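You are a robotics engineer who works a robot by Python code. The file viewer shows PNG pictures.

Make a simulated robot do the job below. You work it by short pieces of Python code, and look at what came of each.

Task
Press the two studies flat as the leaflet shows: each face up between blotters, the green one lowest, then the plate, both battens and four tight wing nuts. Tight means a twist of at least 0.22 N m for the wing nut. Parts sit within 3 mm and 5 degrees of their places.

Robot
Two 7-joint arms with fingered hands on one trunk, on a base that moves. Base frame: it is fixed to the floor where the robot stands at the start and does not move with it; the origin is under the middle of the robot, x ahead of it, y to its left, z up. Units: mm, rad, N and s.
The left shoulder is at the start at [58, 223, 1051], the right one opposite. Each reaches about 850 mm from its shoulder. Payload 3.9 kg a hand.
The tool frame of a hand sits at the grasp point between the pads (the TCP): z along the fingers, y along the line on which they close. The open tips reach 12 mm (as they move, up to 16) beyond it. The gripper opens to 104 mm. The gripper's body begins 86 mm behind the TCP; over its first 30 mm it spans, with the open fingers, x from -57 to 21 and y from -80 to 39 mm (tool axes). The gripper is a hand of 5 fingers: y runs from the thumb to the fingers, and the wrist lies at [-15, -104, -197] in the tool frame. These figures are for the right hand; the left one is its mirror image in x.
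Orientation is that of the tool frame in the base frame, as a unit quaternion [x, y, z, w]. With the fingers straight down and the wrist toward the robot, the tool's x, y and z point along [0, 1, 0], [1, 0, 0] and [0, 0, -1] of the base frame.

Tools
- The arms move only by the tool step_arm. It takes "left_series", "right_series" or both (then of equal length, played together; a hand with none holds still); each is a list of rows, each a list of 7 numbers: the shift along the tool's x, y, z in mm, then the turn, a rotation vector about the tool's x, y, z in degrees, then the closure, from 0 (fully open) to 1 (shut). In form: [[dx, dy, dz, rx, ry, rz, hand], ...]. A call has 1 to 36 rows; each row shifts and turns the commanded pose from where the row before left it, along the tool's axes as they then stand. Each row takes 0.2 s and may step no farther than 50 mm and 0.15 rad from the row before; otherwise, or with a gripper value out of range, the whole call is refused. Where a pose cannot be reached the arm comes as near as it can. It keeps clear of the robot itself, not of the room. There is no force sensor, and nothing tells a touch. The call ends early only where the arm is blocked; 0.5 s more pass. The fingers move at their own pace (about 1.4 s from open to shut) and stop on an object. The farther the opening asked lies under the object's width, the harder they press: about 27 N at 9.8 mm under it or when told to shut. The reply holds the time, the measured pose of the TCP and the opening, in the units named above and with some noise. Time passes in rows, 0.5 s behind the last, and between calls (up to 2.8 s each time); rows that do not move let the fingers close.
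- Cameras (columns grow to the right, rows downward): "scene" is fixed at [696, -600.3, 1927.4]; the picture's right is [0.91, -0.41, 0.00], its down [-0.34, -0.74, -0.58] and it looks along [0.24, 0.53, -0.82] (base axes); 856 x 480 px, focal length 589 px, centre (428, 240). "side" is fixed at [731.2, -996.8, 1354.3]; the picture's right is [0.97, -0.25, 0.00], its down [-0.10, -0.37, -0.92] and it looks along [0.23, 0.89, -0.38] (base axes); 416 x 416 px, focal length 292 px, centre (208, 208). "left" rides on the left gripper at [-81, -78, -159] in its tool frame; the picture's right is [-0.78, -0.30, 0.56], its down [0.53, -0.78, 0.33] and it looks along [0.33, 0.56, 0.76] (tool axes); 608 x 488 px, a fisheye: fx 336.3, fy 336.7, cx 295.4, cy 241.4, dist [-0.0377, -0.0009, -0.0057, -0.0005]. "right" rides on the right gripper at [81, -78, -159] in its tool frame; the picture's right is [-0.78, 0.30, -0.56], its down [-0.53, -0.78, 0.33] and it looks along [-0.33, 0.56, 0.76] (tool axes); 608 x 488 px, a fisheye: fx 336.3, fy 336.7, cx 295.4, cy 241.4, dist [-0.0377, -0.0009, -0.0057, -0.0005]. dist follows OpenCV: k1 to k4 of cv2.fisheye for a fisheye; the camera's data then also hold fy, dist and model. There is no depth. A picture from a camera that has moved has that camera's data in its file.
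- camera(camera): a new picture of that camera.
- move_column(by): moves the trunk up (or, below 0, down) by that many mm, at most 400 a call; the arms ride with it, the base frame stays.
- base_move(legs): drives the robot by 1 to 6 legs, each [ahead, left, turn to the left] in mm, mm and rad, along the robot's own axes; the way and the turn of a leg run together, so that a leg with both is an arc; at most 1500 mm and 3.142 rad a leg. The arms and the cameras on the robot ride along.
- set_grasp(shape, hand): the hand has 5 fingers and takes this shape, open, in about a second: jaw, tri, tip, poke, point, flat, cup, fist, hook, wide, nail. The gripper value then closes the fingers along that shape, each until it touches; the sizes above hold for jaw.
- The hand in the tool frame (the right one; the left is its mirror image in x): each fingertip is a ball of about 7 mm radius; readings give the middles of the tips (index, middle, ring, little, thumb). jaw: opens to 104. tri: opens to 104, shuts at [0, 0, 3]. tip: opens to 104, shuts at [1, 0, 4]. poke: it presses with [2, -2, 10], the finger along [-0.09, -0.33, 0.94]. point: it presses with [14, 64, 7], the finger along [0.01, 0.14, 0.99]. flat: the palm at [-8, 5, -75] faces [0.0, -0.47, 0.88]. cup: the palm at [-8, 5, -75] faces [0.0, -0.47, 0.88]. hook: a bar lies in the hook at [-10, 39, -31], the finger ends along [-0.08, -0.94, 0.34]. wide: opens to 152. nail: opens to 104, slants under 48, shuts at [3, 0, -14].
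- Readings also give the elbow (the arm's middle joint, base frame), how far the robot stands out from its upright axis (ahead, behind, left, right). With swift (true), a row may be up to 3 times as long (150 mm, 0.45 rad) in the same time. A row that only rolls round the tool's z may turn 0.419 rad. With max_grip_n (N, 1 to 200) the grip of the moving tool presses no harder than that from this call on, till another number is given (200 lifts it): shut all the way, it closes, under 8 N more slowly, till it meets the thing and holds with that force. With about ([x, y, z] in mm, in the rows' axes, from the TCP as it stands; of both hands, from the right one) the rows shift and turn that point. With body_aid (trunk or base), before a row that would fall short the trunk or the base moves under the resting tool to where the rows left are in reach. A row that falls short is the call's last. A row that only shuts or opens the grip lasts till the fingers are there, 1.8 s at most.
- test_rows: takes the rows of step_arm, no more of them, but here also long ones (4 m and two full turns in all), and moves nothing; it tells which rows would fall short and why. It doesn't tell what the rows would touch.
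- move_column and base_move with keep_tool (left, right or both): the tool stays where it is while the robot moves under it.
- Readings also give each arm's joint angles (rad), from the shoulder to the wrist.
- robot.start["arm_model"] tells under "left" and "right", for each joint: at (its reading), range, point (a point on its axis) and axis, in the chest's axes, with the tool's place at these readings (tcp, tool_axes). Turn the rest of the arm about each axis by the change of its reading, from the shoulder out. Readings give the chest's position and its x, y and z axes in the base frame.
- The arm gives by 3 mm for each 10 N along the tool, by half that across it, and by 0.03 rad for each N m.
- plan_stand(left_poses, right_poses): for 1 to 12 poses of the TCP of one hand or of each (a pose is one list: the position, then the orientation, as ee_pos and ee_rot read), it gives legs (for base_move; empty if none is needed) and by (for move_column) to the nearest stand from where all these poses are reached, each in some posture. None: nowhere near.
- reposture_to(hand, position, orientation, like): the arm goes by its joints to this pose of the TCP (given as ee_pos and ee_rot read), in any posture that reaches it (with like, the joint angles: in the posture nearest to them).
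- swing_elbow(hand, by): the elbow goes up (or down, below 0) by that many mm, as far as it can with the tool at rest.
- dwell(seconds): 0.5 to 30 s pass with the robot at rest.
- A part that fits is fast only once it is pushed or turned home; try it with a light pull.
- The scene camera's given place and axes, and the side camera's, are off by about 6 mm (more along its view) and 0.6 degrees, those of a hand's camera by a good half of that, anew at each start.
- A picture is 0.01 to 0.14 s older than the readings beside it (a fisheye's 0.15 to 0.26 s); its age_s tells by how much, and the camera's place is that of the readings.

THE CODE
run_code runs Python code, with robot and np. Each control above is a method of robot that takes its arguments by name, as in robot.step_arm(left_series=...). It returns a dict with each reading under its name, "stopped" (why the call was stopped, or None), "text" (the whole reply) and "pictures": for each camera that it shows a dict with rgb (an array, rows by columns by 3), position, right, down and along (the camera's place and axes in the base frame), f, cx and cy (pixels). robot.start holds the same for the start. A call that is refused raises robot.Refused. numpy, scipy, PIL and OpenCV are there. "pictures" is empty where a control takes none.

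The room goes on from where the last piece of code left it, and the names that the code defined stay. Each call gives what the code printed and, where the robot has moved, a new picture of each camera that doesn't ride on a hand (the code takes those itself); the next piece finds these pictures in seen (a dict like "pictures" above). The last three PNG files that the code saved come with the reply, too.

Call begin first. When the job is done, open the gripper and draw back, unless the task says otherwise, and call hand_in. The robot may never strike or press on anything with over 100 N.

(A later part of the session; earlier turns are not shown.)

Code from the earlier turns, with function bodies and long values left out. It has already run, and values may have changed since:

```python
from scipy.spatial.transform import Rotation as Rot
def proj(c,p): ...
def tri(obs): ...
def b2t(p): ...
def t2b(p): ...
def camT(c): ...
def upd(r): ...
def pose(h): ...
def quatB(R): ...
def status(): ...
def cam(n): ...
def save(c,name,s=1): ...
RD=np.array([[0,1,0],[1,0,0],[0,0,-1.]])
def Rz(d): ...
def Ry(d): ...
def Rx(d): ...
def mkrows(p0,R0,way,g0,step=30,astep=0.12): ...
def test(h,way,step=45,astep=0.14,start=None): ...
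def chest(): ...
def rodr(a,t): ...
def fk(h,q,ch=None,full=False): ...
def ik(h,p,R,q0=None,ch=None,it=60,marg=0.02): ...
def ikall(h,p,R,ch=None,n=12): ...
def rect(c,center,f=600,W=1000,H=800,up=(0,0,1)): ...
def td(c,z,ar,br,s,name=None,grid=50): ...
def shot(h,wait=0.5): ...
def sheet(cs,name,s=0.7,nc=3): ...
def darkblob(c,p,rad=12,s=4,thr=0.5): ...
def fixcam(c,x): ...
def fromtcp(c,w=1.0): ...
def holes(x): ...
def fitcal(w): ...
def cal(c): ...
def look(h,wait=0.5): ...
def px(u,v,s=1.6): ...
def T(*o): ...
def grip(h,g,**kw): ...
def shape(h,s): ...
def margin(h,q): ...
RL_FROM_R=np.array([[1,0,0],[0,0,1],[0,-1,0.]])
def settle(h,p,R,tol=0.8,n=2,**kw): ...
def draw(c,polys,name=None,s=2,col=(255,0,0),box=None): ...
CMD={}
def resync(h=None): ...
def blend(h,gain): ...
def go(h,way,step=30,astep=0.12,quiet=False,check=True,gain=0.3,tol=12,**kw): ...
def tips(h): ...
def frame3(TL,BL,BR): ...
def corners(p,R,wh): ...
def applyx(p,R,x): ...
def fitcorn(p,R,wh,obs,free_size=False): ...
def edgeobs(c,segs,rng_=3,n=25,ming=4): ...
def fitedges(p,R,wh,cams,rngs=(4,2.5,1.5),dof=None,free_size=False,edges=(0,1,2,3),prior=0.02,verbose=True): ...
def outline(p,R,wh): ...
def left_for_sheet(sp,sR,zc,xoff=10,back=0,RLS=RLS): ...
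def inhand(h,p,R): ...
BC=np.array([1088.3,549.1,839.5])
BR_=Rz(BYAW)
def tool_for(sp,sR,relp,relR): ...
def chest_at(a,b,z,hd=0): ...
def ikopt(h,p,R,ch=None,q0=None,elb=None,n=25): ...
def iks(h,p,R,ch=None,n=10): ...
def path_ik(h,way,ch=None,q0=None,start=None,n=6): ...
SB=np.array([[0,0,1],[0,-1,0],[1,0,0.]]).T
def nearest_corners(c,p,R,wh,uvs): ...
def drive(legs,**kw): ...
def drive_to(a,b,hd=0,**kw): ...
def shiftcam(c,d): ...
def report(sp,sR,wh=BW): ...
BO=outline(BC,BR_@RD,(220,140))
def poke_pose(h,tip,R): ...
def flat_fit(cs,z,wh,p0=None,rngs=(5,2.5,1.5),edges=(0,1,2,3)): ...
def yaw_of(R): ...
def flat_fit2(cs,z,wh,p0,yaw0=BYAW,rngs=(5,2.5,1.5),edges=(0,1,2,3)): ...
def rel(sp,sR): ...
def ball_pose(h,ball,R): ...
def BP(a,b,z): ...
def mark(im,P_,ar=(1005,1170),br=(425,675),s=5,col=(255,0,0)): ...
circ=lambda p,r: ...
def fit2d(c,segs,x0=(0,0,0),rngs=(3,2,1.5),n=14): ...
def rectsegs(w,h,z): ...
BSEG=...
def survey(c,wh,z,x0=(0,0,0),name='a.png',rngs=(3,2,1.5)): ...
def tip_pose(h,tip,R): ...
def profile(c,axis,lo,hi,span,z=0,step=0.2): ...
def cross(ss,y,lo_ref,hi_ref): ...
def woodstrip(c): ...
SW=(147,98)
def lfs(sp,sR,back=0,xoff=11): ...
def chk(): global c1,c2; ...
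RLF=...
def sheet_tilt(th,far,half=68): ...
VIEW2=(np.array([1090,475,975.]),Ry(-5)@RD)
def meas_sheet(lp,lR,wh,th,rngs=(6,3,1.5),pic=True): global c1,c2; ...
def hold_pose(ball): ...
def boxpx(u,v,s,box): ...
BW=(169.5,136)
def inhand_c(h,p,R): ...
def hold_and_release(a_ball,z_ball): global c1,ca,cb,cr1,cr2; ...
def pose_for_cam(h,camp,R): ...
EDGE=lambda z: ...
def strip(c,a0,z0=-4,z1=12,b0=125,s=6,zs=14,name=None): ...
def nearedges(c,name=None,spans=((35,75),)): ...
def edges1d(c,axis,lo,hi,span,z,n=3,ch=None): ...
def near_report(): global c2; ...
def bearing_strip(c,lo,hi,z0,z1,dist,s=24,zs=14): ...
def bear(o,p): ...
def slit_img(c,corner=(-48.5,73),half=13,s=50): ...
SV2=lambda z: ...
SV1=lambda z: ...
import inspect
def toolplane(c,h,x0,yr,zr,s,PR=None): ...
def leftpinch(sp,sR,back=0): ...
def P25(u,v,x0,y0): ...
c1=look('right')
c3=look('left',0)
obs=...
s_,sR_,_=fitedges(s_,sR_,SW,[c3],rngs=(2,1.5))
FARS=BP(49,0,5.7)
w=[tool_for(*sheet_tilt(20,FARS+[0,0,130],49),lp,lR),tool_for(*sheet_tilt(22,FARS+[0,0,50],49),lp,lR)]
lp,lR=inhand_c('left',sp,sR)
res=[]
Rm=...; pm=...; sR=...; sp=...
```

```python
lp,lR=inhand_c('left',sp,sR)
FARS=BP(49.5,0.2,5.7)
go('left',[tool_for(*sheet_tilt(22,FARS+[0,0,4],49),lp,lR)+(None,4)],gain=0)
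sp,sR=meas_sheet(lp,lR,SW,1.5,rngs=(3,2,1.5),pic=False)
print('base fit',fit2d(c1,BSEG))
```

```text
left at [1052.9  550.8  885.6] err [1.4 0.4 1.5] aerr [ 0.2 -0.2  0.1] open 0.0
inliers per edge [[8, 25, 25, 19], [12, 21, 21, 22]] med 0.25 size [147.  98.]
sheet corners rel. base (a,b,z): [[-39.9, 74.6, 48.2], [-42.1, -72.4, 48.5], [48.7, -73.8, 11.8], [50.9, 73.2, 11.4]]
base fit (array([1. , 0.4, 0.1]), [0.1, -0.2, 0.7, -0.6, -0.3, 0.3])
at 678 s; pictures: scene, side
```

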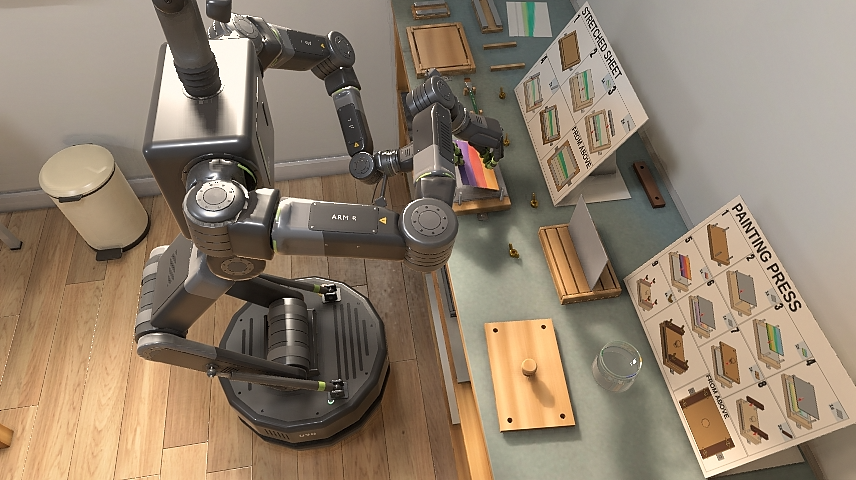

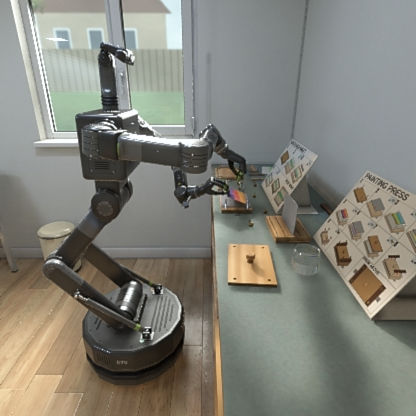

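```python
lp2,lR2=inhand_c('left',sp,sR)
lpm=0.3*lp+0.7*lp2; lRm=Rot.from_matrix([lR,lR2]).mean([0.3,0.7]).as_matrix()
pA,_=tool_for(*sheet_tilt(20,FARS,49),lpm,lRm); _,RA=tool_for(*sheet_tilt(22.5,FARS,49),lpm,lRm)
print(pA-CMD['left'][0])
go('left',[(pA,RA,None,6)],gain=0)
lp,lR=lpm,lRm
sp,sR=meas_sheet(lp,lR,SW,1.5,rngs=(5,3,1.5))
print('base fit',fit2d(c1,BSEG))
pm,Rm=pose('left'); print('left tips rel base',np.round((pm+tips('left')@Rm.T-BC)@BR_,1))
```

```text
[-0.9 -0.5 -7.9]
left at [1051.8  551.4  875.7] err [ 1.2  1.4 -0.5] aerr [ 0.  0. -0.] open 0.0
inliers per edge [[6, 21, 25, 16], [10, 19, 25, 22]] med 0.15 size [147.  98.]
sheet corners rel. base (a,b,z): [[-42.7, 74.7, 38.4], [-43.0, -72.3, 38.8], [49.3, -72.6, 5.8], [49.6, 74.4, 5.4]]
base fit (array([0.9, 0.4, 0.1]), [0.1, -0.1, 0.5, -0.4, -0.4, 0.2])
left tips rel base [[-30.6  -5.2  40.4]
 [-30.8  13.   41.1]
 [-34.9  28.3  42.3]
 [-43.8  42.9  50.1]
 [-35.6   4.1  29.2]]
at 680 s; pictures: scene, side, a.png
```

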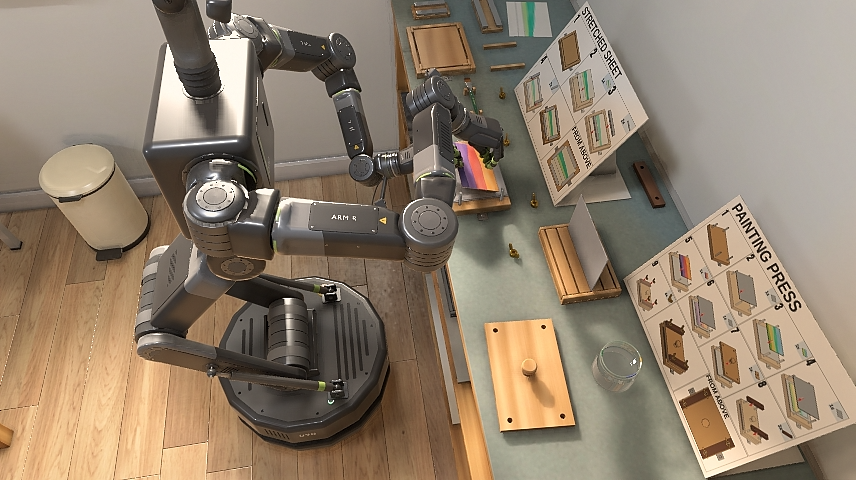

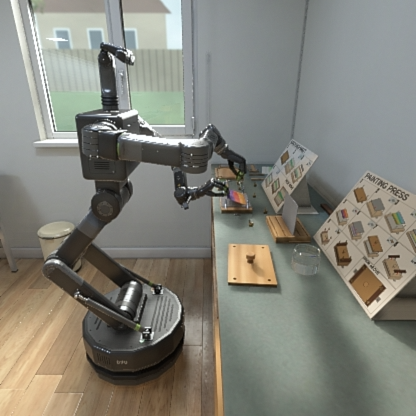

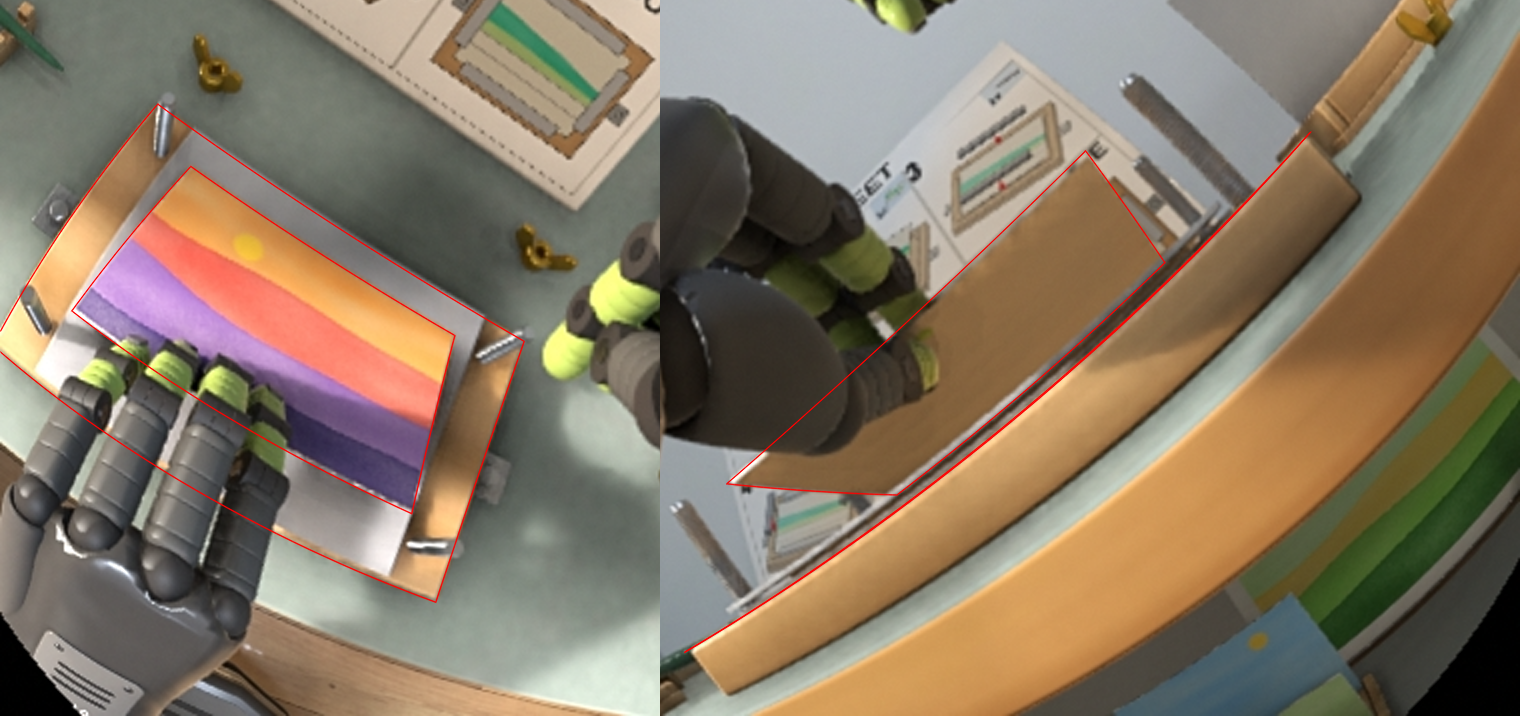

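```python
hold_and_release(42,16.7)
x=survey(c1,SW,7.3)
```

```text
right at [1128.3  559.   869.4] err [ 0.1 -0.7 -0.1] aerr [ 0.  -0.1 -0.1] open 0.0
right at [1128.3  559.5  867.1] err [ 0.1 -0.2  0.6] aerr [ 0.1 -0.  -0.1] open 0.0
right at [1129.7  559.4  863.2] err [ 1.5 -0.2  3.7] aerr [ 0.1 -0.3 -0.1] open 0.0
left at [1051.   550.9  879.5] err [0.4 0.9 0.3] aerr [-0.1  0.   0.1] open 14.5
left at [991.8 549.3 885.4] err [ 1.2 -0.7  1.2] aerr [-0.   0.1 -0.1] open 11.5
right at [1128.4  560.7  885.5] err [0.2 1.  1. ] aerr [ 0.  -0.1 -0.1] open 0.0
left at [959.7 551.2 905.7] err [-0.9  1.2  1.5] aerr [0.  0.1 0.1] open 11.5
right at [1108.4  469.9  975.6] err [0.4 1.9 0.6] aerr [-0.1 -0.2  0. ] open 0.0
base [0.6, 1.51, 0.03] [0.0, -0.0, 0.5, -0.5, -0.9, 0.4]
sheet [0.4, 1.99, 0.04] [-0.3, -0.4, -1.0, -0.5]
=> offset a,b,yaw [-0.2  0.5  0. ]
at 696 s; pictures: scene, side, c.png, a.png
```

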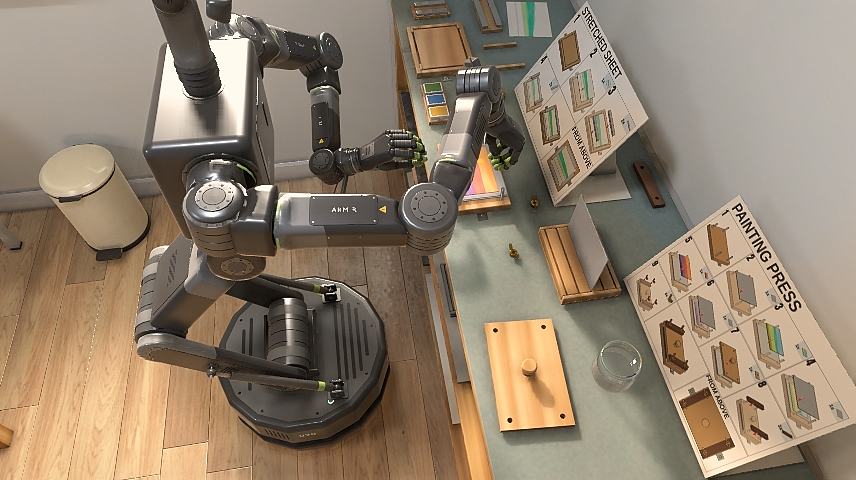

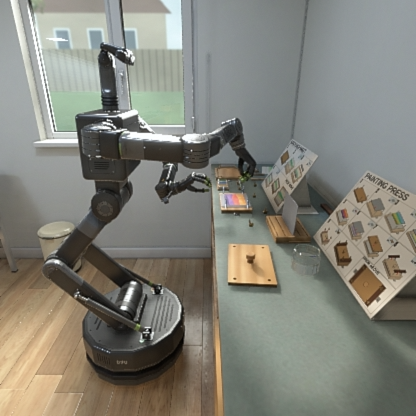

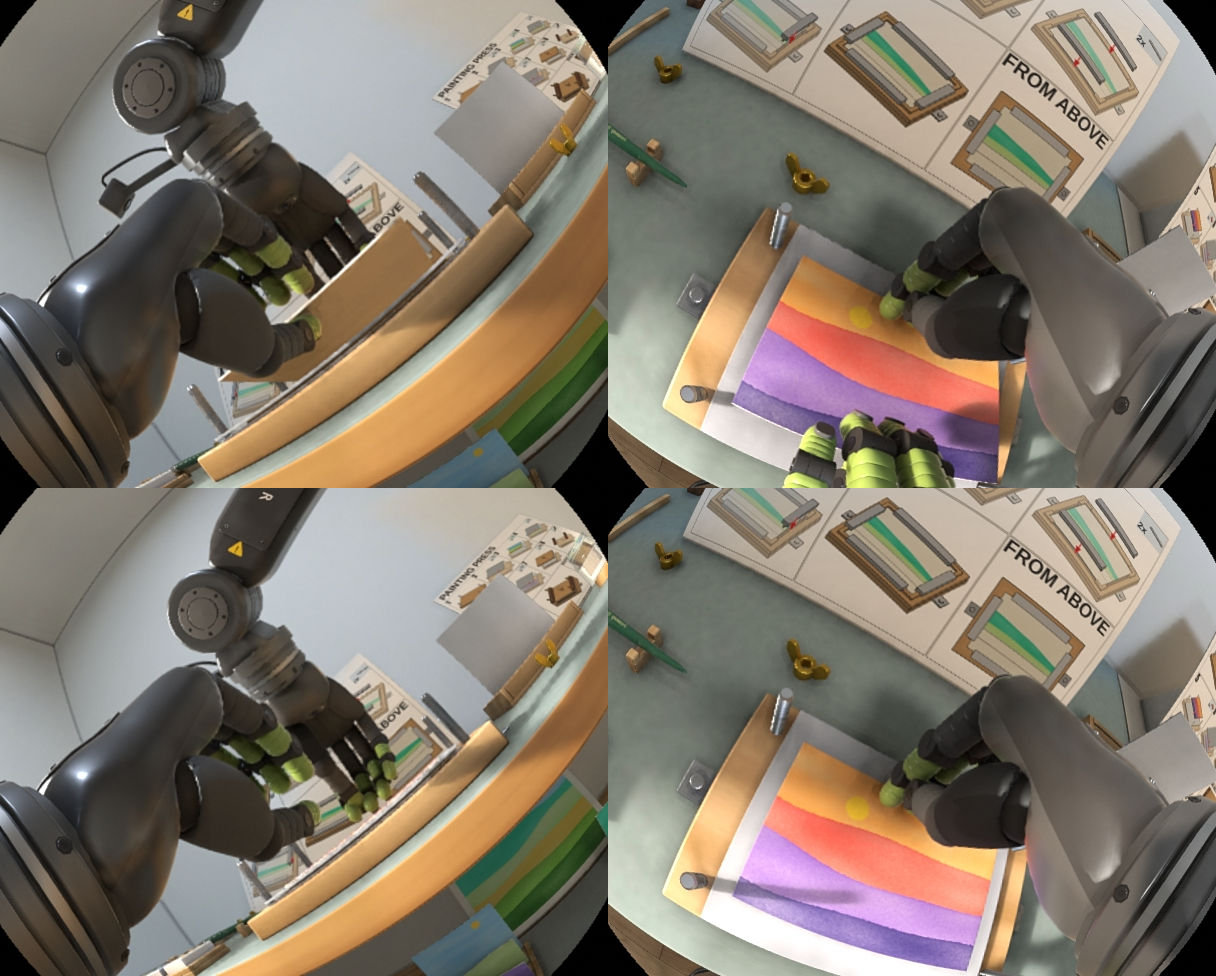

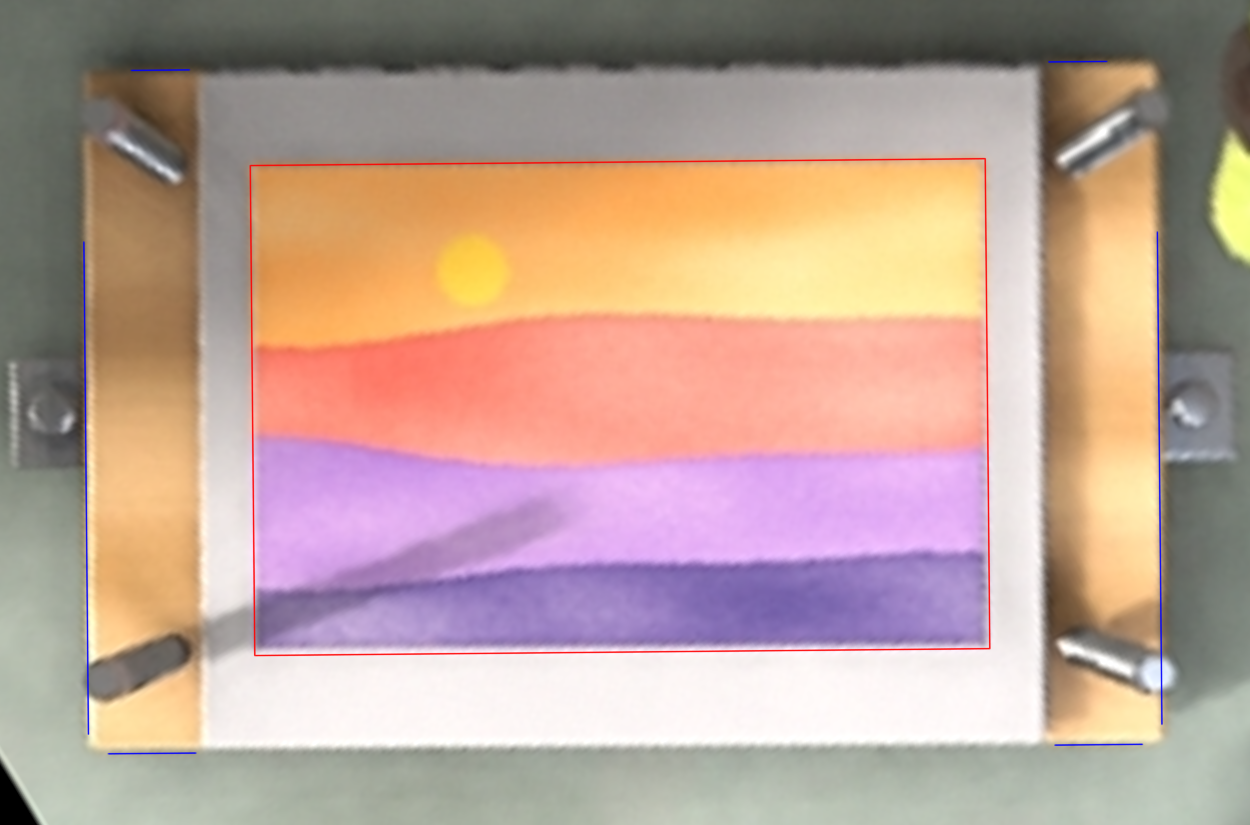

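```python
go('right',[([1080,380,1040],RD),([1020,330,1080],RD)])
p,R=CMD['left']
go('left',[(p+[0,30,80],R),([1030,600,1060],Ry(-45)@RD),([1080,600,1080],RD@Rz(5),0.81)])
status()
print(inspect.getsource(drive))
```

```text
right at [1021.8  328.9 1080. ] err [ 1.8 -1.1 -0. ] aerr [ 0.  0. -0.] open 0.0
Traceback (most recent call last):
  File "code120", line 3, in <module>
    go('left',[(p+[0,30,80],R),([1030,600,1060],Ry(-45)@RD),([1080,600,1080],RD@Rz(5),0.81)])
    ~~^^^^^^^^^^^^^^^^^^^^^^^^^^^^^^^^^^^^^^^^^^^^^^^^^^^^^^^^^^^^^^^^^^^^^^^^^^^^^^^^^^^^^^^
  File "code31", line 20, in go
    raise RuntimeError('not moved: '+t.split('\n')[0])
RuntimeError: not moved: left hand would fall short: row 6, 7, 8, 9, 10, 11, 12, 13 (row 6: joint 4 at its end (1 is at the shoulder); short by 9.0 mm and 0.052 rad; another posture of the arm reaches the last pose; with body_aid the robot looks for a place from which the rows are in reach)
at 699 s; pictures: scene, side
```

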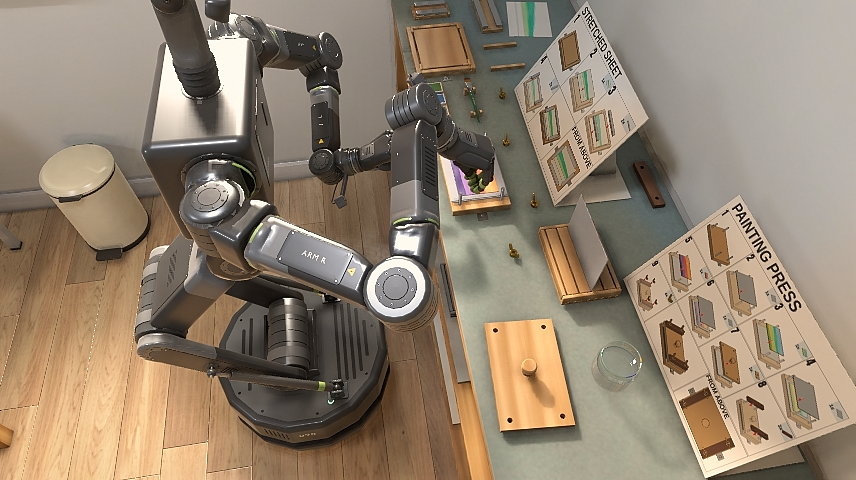

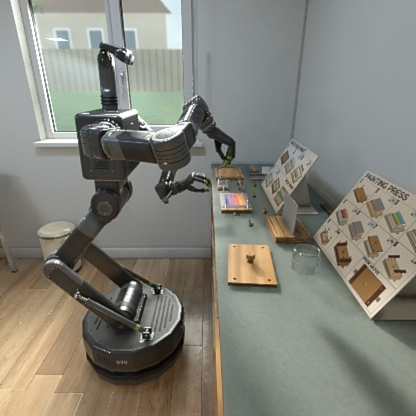

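```python
go('right',[([1020,150,1080],RD)])
p,R=CMD['left']
go('left',[(p+[20,20,50],R),([1060,620,1010],Ry(-55)@RD),([1090,620,1070],RD@Rz(5),0.81)])
status()
```

```text
right at [1019.6  148.2 1079. ] err [-0.4 -1.8 -1. ] aerr [ 0.1 -0.1  0.1] open 0.0
left at [1091.6  620.3 1070.8] err [1.6 0.3 0.8] aerr [ 0.1  0.2 -0.1] open 19.2
t 705.3 robotT [569.5 440.6] hd 0.005 chest [ 552.8  440.7 1184.5] pitch 1.9 travel [-295.0, 96.0]
left [1091.6  620.3 1070.8] y [0.996, -0.089, -0.003] z [-0.003, 0.003, -1.0] open 19.2 jaw q [1.6, 0.82, -1.29, 1.88, 1.13, -1.46, 0.94] elb [ 828.9  889.6 1188.5]
right [1019.   148.  1078.8] y [1.0, -0.0, -0.002] z [-0.002, 0.001, -1.0] open 0.0 jaw q [1.53, 1.21, -1.16, 2.11, -1.91, 1.47, -2.28] elb [ 723.7  -85.3 1182.2]
at 705 s; pictures: scene, side
```

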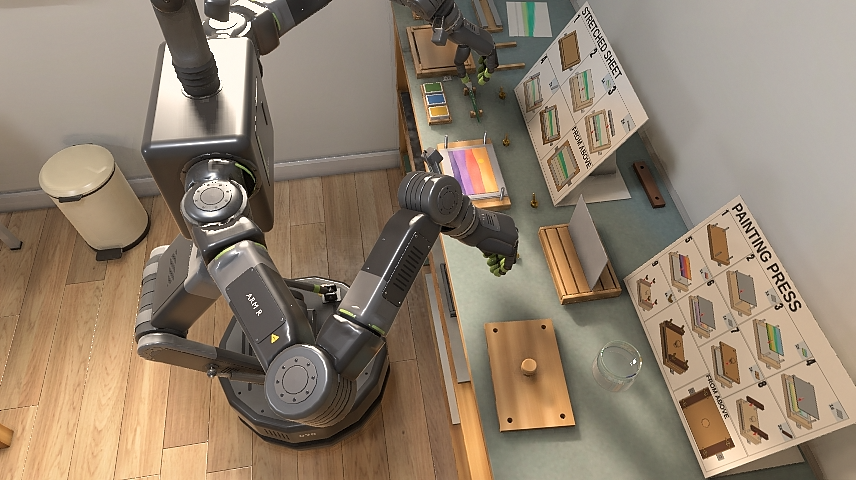

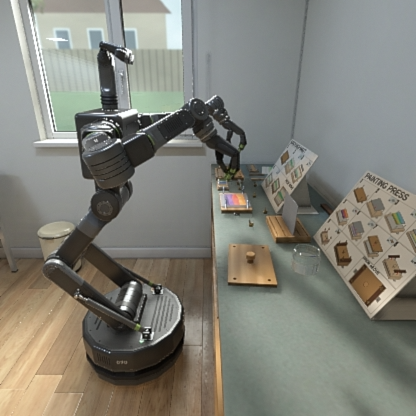

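```python
drive_to(600,240)
RB5=RD@Rz(5)
go('left',[([1200,300,1060],RB5),([1276,265,1010],RB5)])
cA=look('left')
edb=np.array([[1275.5,181,961.5],[1275.5,350,961.5]])
save(np.vstack([td(cA,961.5,(1230,1330),(160,370),4)]),'a.png')
save(draw(cA,[edb],s=1.6),'b.png'); print(cA['position'])
```

```text
robot [601.3 237.9] -0.01
left at [1275.8  263.9 1010.6] err [-0.2 -1.1  0.6] aerr [ 0.3  0.  -0. ] open 19.2
[1192.8  191.2 1165.5]
at 710 s; pictures: scene, side, a.png, b.png
```

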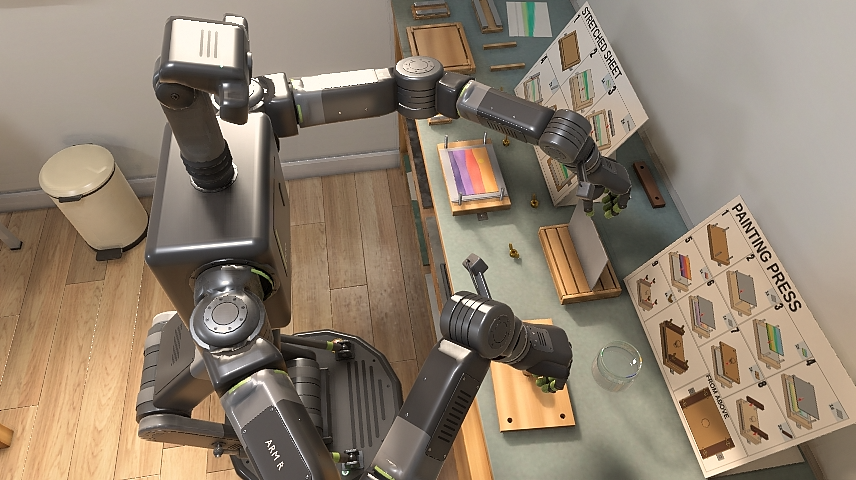

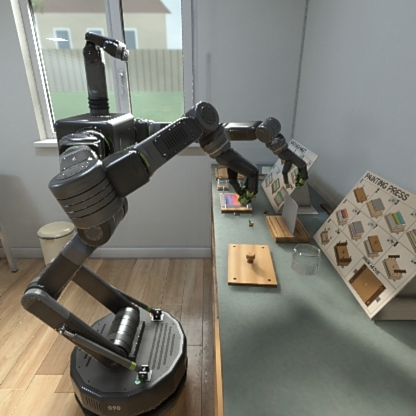

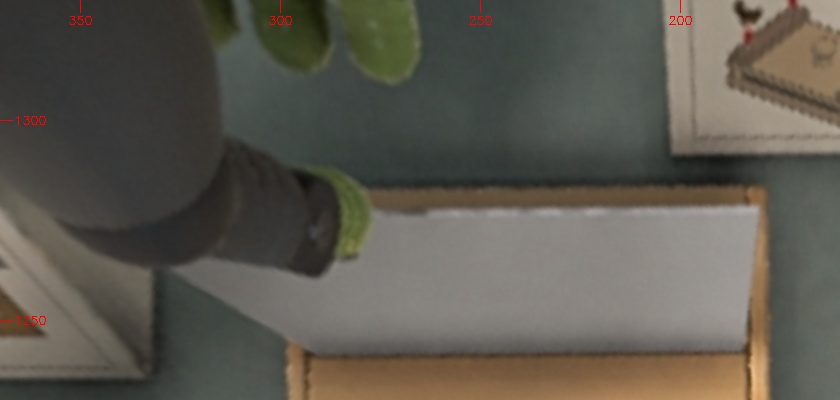

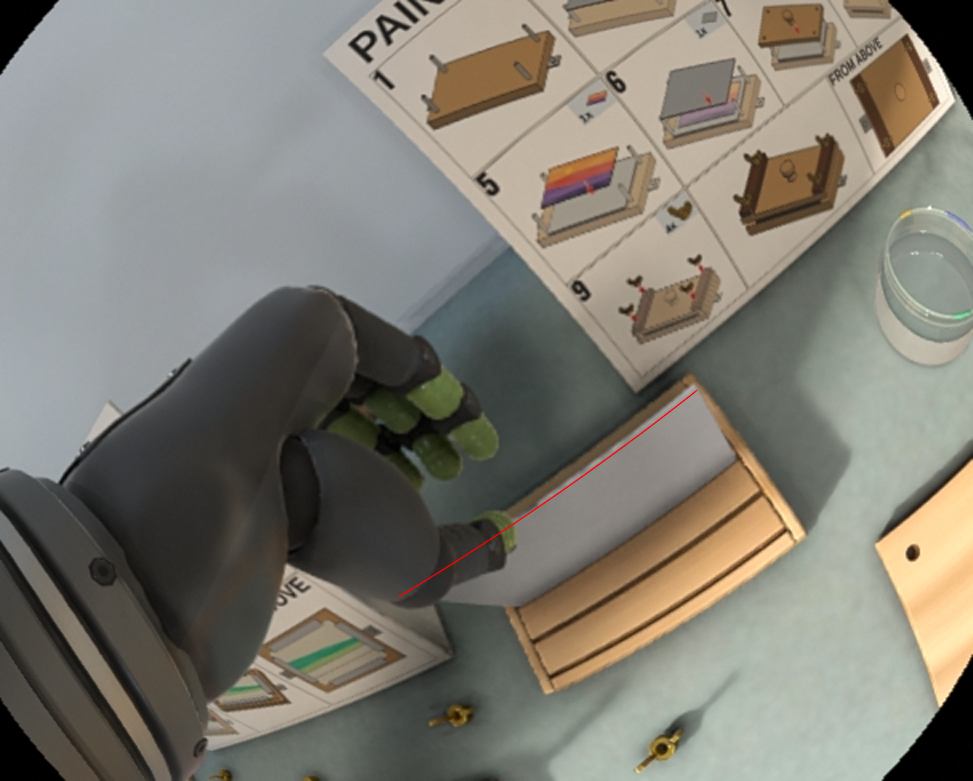

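```python
go('left',[([1276.5,265,975],RB5)],step=15)
go('left',[([1276.5,265,955],RB5)],step=8)
cA=look('left')
r=grip('left',1.0,max_grip_n=10); print(r['left_opening'])
go('left',[([1276,265,985],RB5)],step=8,gain=0)
go('left',[([1270,265,1125],RB5)],step=25)
cB=look('left')
p,R=pose('left'); 
lp0=np.array([0,0,61.5]); 
sp,sR=p+R@lp0,R@Rz(-5)@RLF
save(np.hstack([draw(cA,[edb],s=1.5),draw(cB,[outline(sp,sR,BW)],s=1.5)]),'a.png')
```

```text
left at [1276.7  264.   976.4] err [ 0.2 -1.   1.4] aerr [-0.2  0.1 -0.1] open 19.2
left at [1277.8  264.2  954.9] err [ 1.3 -0.8 -0.1] aerr [-0.2  0.1 -0.1] open 19.2
0.0
left at [1275.6  266.1  983.9] err [-0.4  1.1 -1.1] aerr [-0.2  0.1  0.3] open 0.0
left at [1270.1  265.5 1125.7] err [0.1 0.5 0.7] aerr [-0.2  0.1  0.3] open 0.0
at 718 s; pictures: scene, side, a.png
```

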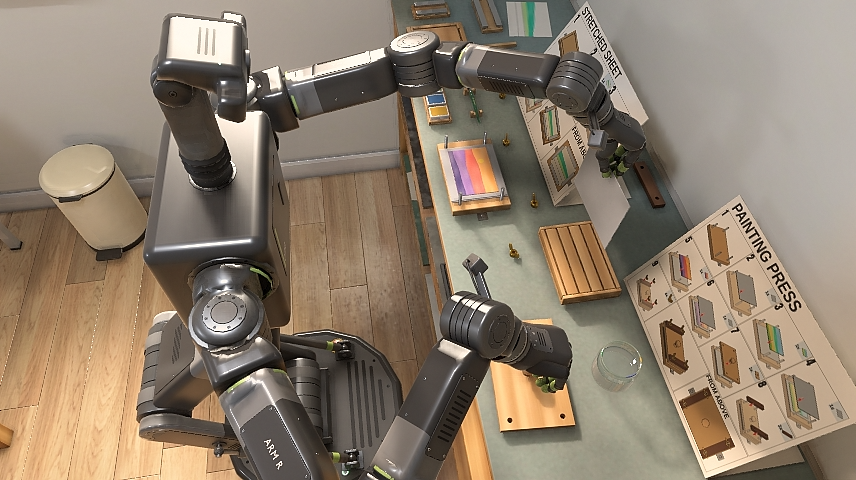

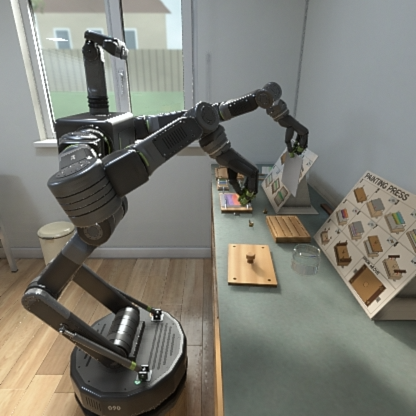

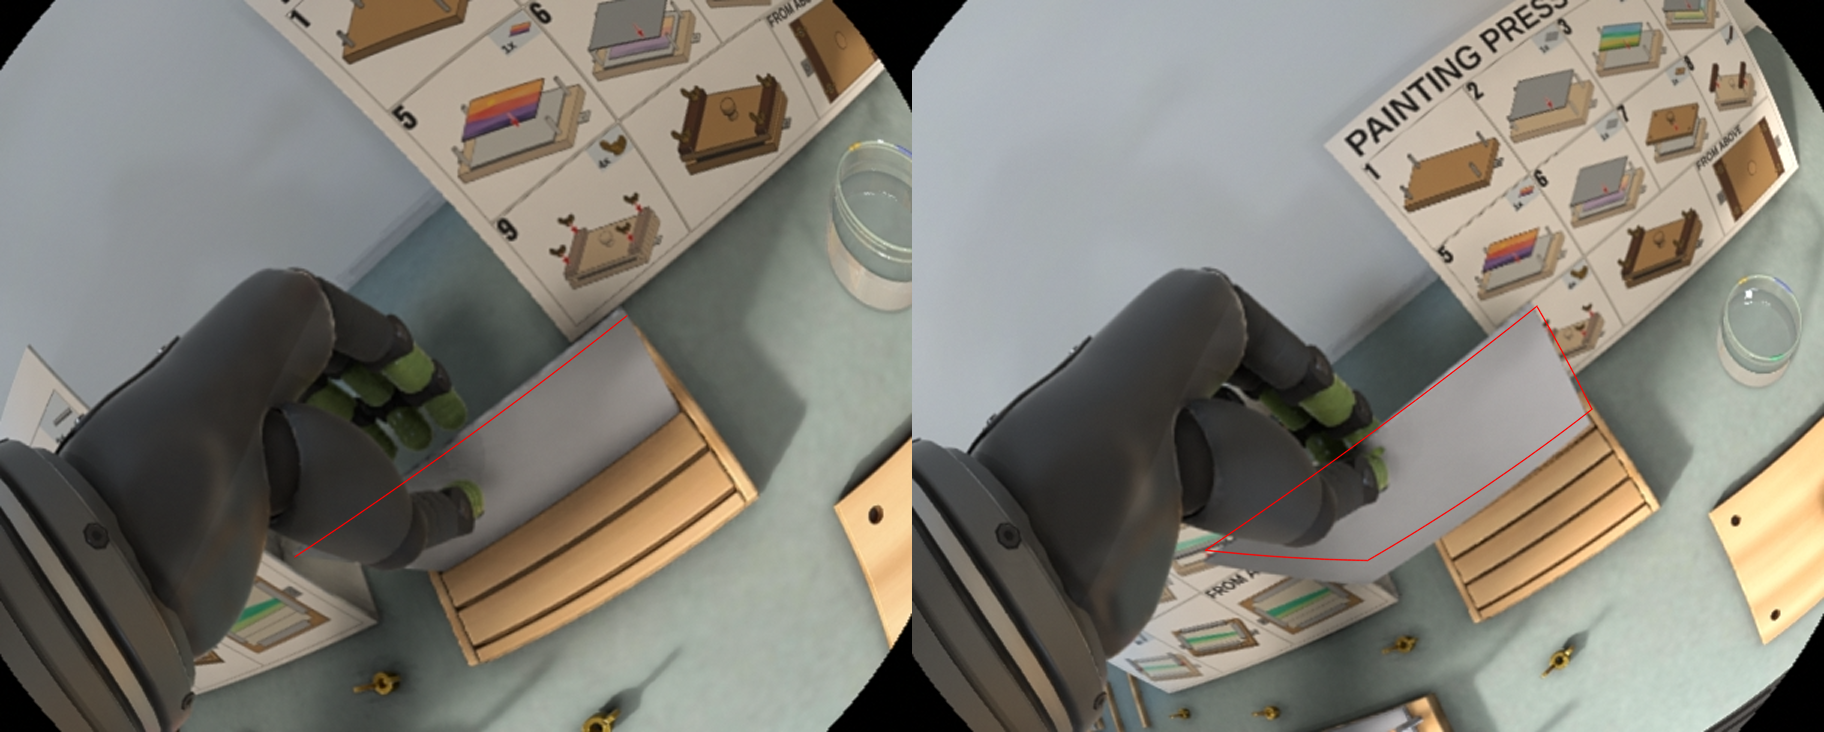

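```python
go('left',[([1170,300,1120],RB5),([1150,400,1110],RB5)],step=25)
drive_to(570,440)
cB=look('left')
p,R=pose('left'); sp,sR=p+R@lp0,R@Rz(-5)@RLF
k=1.6/1.5
obs=nearest_corners(cB,sp,sR,BW,[((1531-912)*k,301*k),((1592-912)*k,425*k),((1378-912)*k,584*k),((1207-912)*k,563*k)])
sp,sR=fitcorn(sp,sR,BW,obs)
sp,sR,_=fitedges(sp,sR,BW,[cB],rngs=(4,2,1.5))
lp,lR=inhand('left',sp,sR); print(lp,np.round(lR,2)); print('tips in sheet',np.round((p+tips('left')@R.T-sp)@sR,1))
save(draw(cB,[outline(sp,sR,BW)],s=1.8),'a.png')
```

```text
left at [1149.8  401.2 1110.9] err [-0.2  1.2  0.9] aerr [-0.3  0.1  0.3] open 0.0
robot [570.  438.3] -0.001
corner rms 1.21 size [169.5 136. ]
inliers per edge [[15, 24, 24, 25]] med 0.07 size [169.5 136. ]
[ 1.8 -6.4 58.6] [[ 1.  -0.   0.2]
 [-0.2  0.1  1. ]
 [-0.  -1.   0.1]]
tips in sheet [[-7.6 54.8  6.6]
 [ 8.5 57.2  7.5]
 [26.5 56.5  7.7]
 [40.3 70.6  9.8]
 [ 0.2 55.2 -5.9]]
at 724 s; pictures: scene, side, a.png
```

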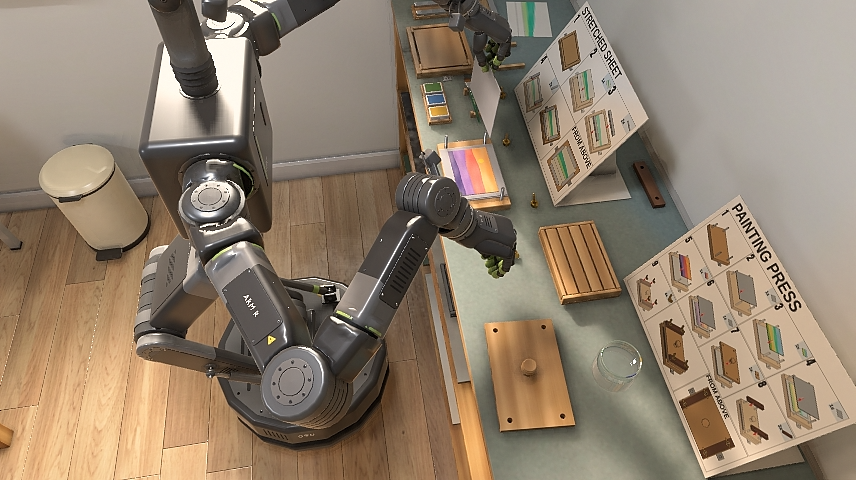

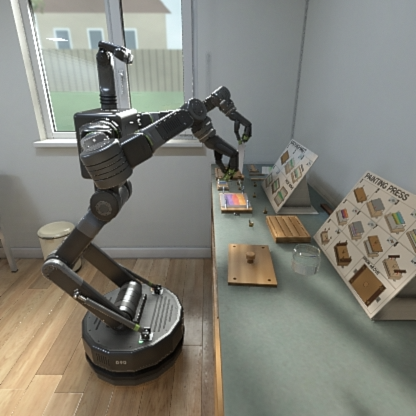

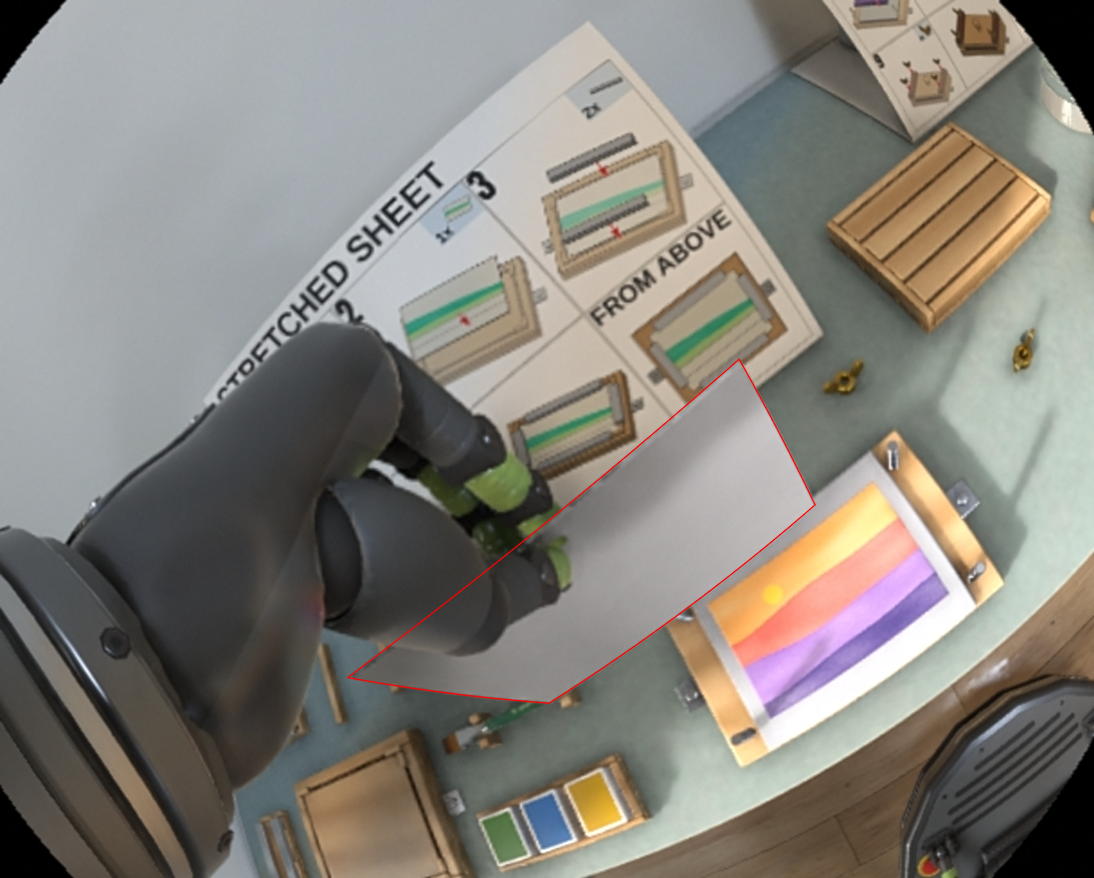

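```python
FAR3=BP(65.8,0,5.7)
go('left',[tool_for(*sheet_tilt(70,FAR3+[0,0,90]),lp,lR),tool_for(*sheet_tilt(45,FAR3+[0,0,75]),lp,lR),tool_for(*sheet_tilt(22,FAR3+[0,0,62]),lp,lR)],step=20,astep=0.1)
go('right',[([1070,300,1050],RD),([1090,400,1010],VIEW2[1]),(VIEW2[0]+[0,-15,10],VIEW2[1])])
c2=look('left'); c1=look('right',0)
p,R=pose('left'); sp,sR=p+R@lp,R@lR
save(np.hstack([draw(c1,[outline(sp,sR,BW),BO],s=1.6),draw(c2,[outline(sp,sR,BW),BO],s=1.6)]),'a.png')
```

```text
left at [1036.2  547.9  955.9] err [-0.9  0.2 -0.5] aerr [-0.2 -0.1 -0.3] open 0.0
right at [1089.1  458.8  982.3] err [-0.9 -1.2 -2.7] aerr [-0.1  0.2 -0.2] open 0.0
at 732 s; pictures: scene, side, a.png
```

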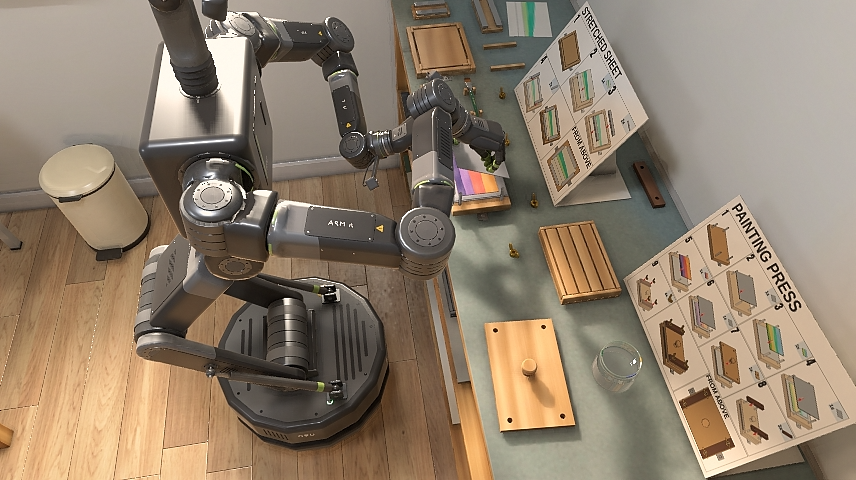

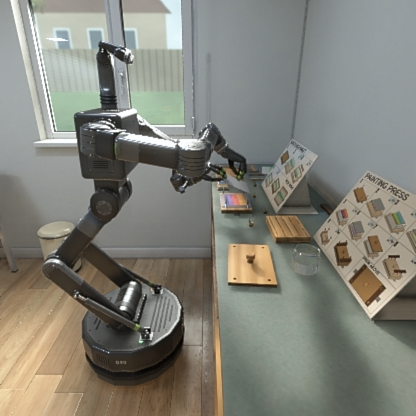

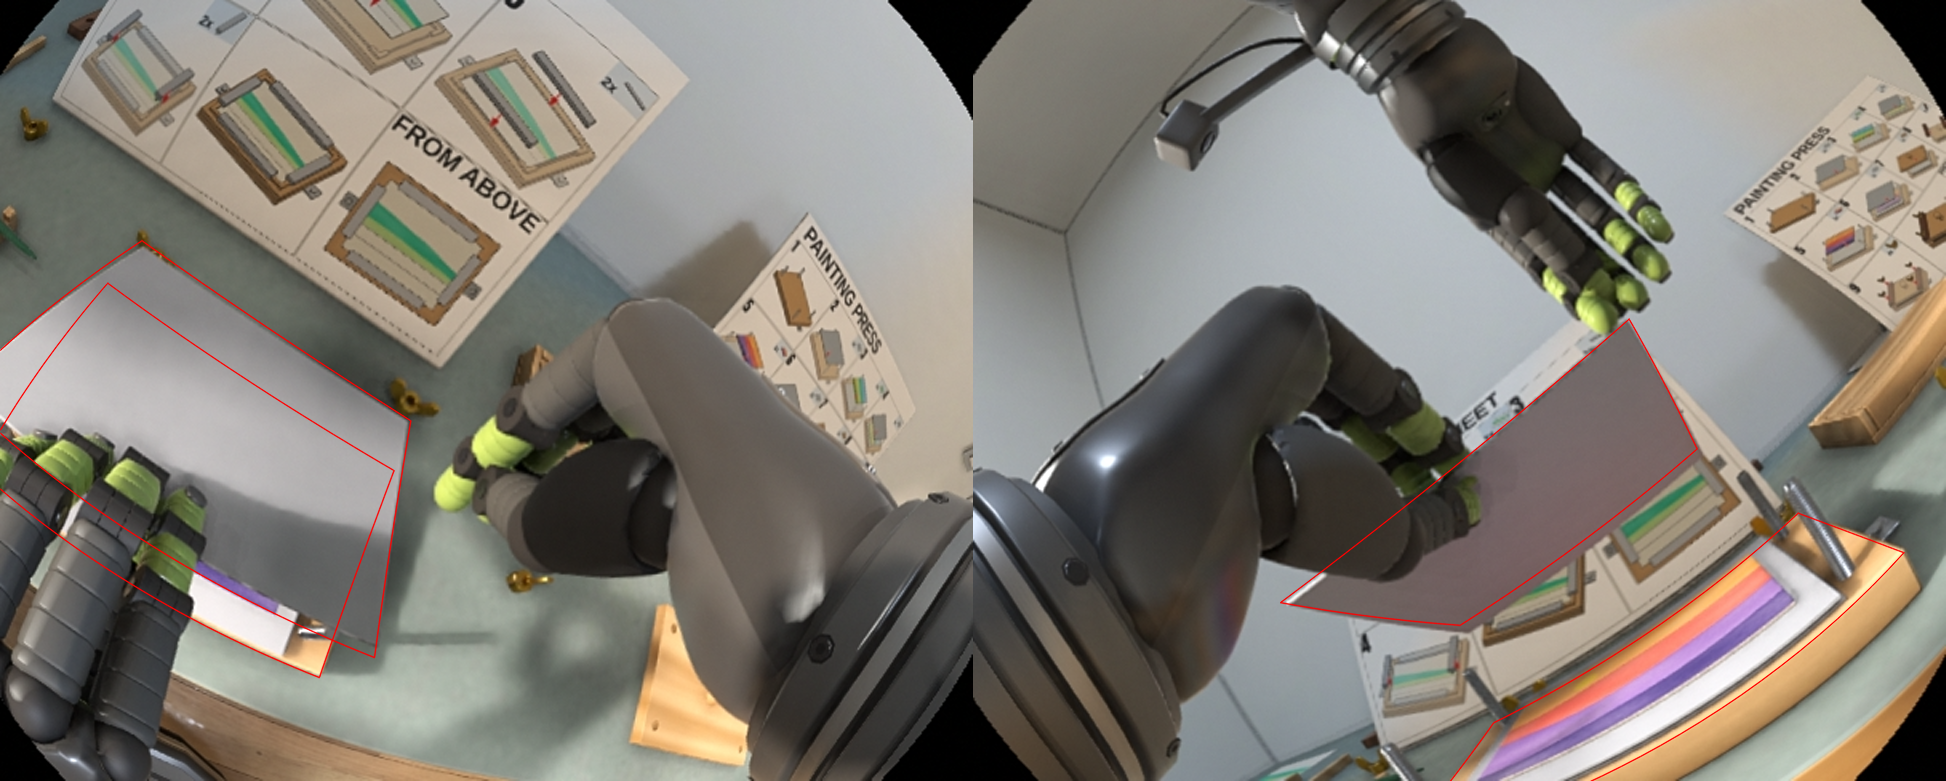

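```python
sp,sR=meas_sheet(lp,lR,BW,2,pic=False); lp,lR=inhand_c('left',sp,sR)
go('left',tool_for(*sheet_tilt(20,FAR3+[0,0,40]),lp,lR),step=10)
go('right',VIEW2)
sp,sR=meas_sheet(lp,lR,BW,2,rngs=(4,2,1.5),pic=False); lp,lR=inhand_c('left',sp,sR)
C_=(corners(sp,sR,BW)-BC)@BR_
if np.abs(C_[:,1]).max()<88.5:
    go('left',tool_for(*sheet_tilt(19,FAR3+[0,0,12]),lp,lR),step=8)
    sp,sR=meas_sheet(lp,lR,BW,2,rngs=(4,2,1.5)); lp,lR=inhand_c('left',sp,sR)
print('base fit',fit2d(c1,BSEG))
```

```text
inliers per edge [[13, 9, 25, 20], [11, 25, 0, 10]] med 0.21 size [169.5 136. ]
sheet corners rel. base (a,b,z): [[-61.8, 86.1, 116.9], [-63.8, -83.3, 118.0], [61.3, -85.2, 64.7], [63.3, 84.3, 63.6]]
left at [1035.2  547.1  932.1] err [-1.7  0.1  0.4] aerr [-0.  -0.1 -0.1] open 0.0
right at [1088.7  473.   972.5] err [-1.3 -2.  -2.5] aerr [-0.3  0.1 -0.1] open 0.0
inliers per edge [[12, 24, 25, 10], [11, 22, 18, 25]] med 0.25 size [169.5 136. ]
sheet corners rel. base (a,b,z): [[-60.0, 84.1, 94.4], [-59.1, -85.4, 93.1], [67.1, -84.4, 42.4], [66.2, 85.1, 43.6]]
left at [1032.4  547.6  899.6] err [-0.3 -0.1 -1.1] aerr [ 0.3  0.  -0.1] open 0.0
inliers per edge [[14, 24, 24, 25], [9, 22, 22, 23]] med 0.2 size [169.5 136. ]
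sheet corners rel. base (a,b,z): [[-63.3, 84.5, 61.9], [-63.3, -85.0, 60.7], [65.2, -84.6, 16.2], [65.1, 84.9, 17.4]]
base fit (array([ 1. , -0.2,  0.1]), [0.2, -0.5, 0.6, -0.6, -0.2, 0.1])
at 737 s; pictures: scene, side, a.png
```

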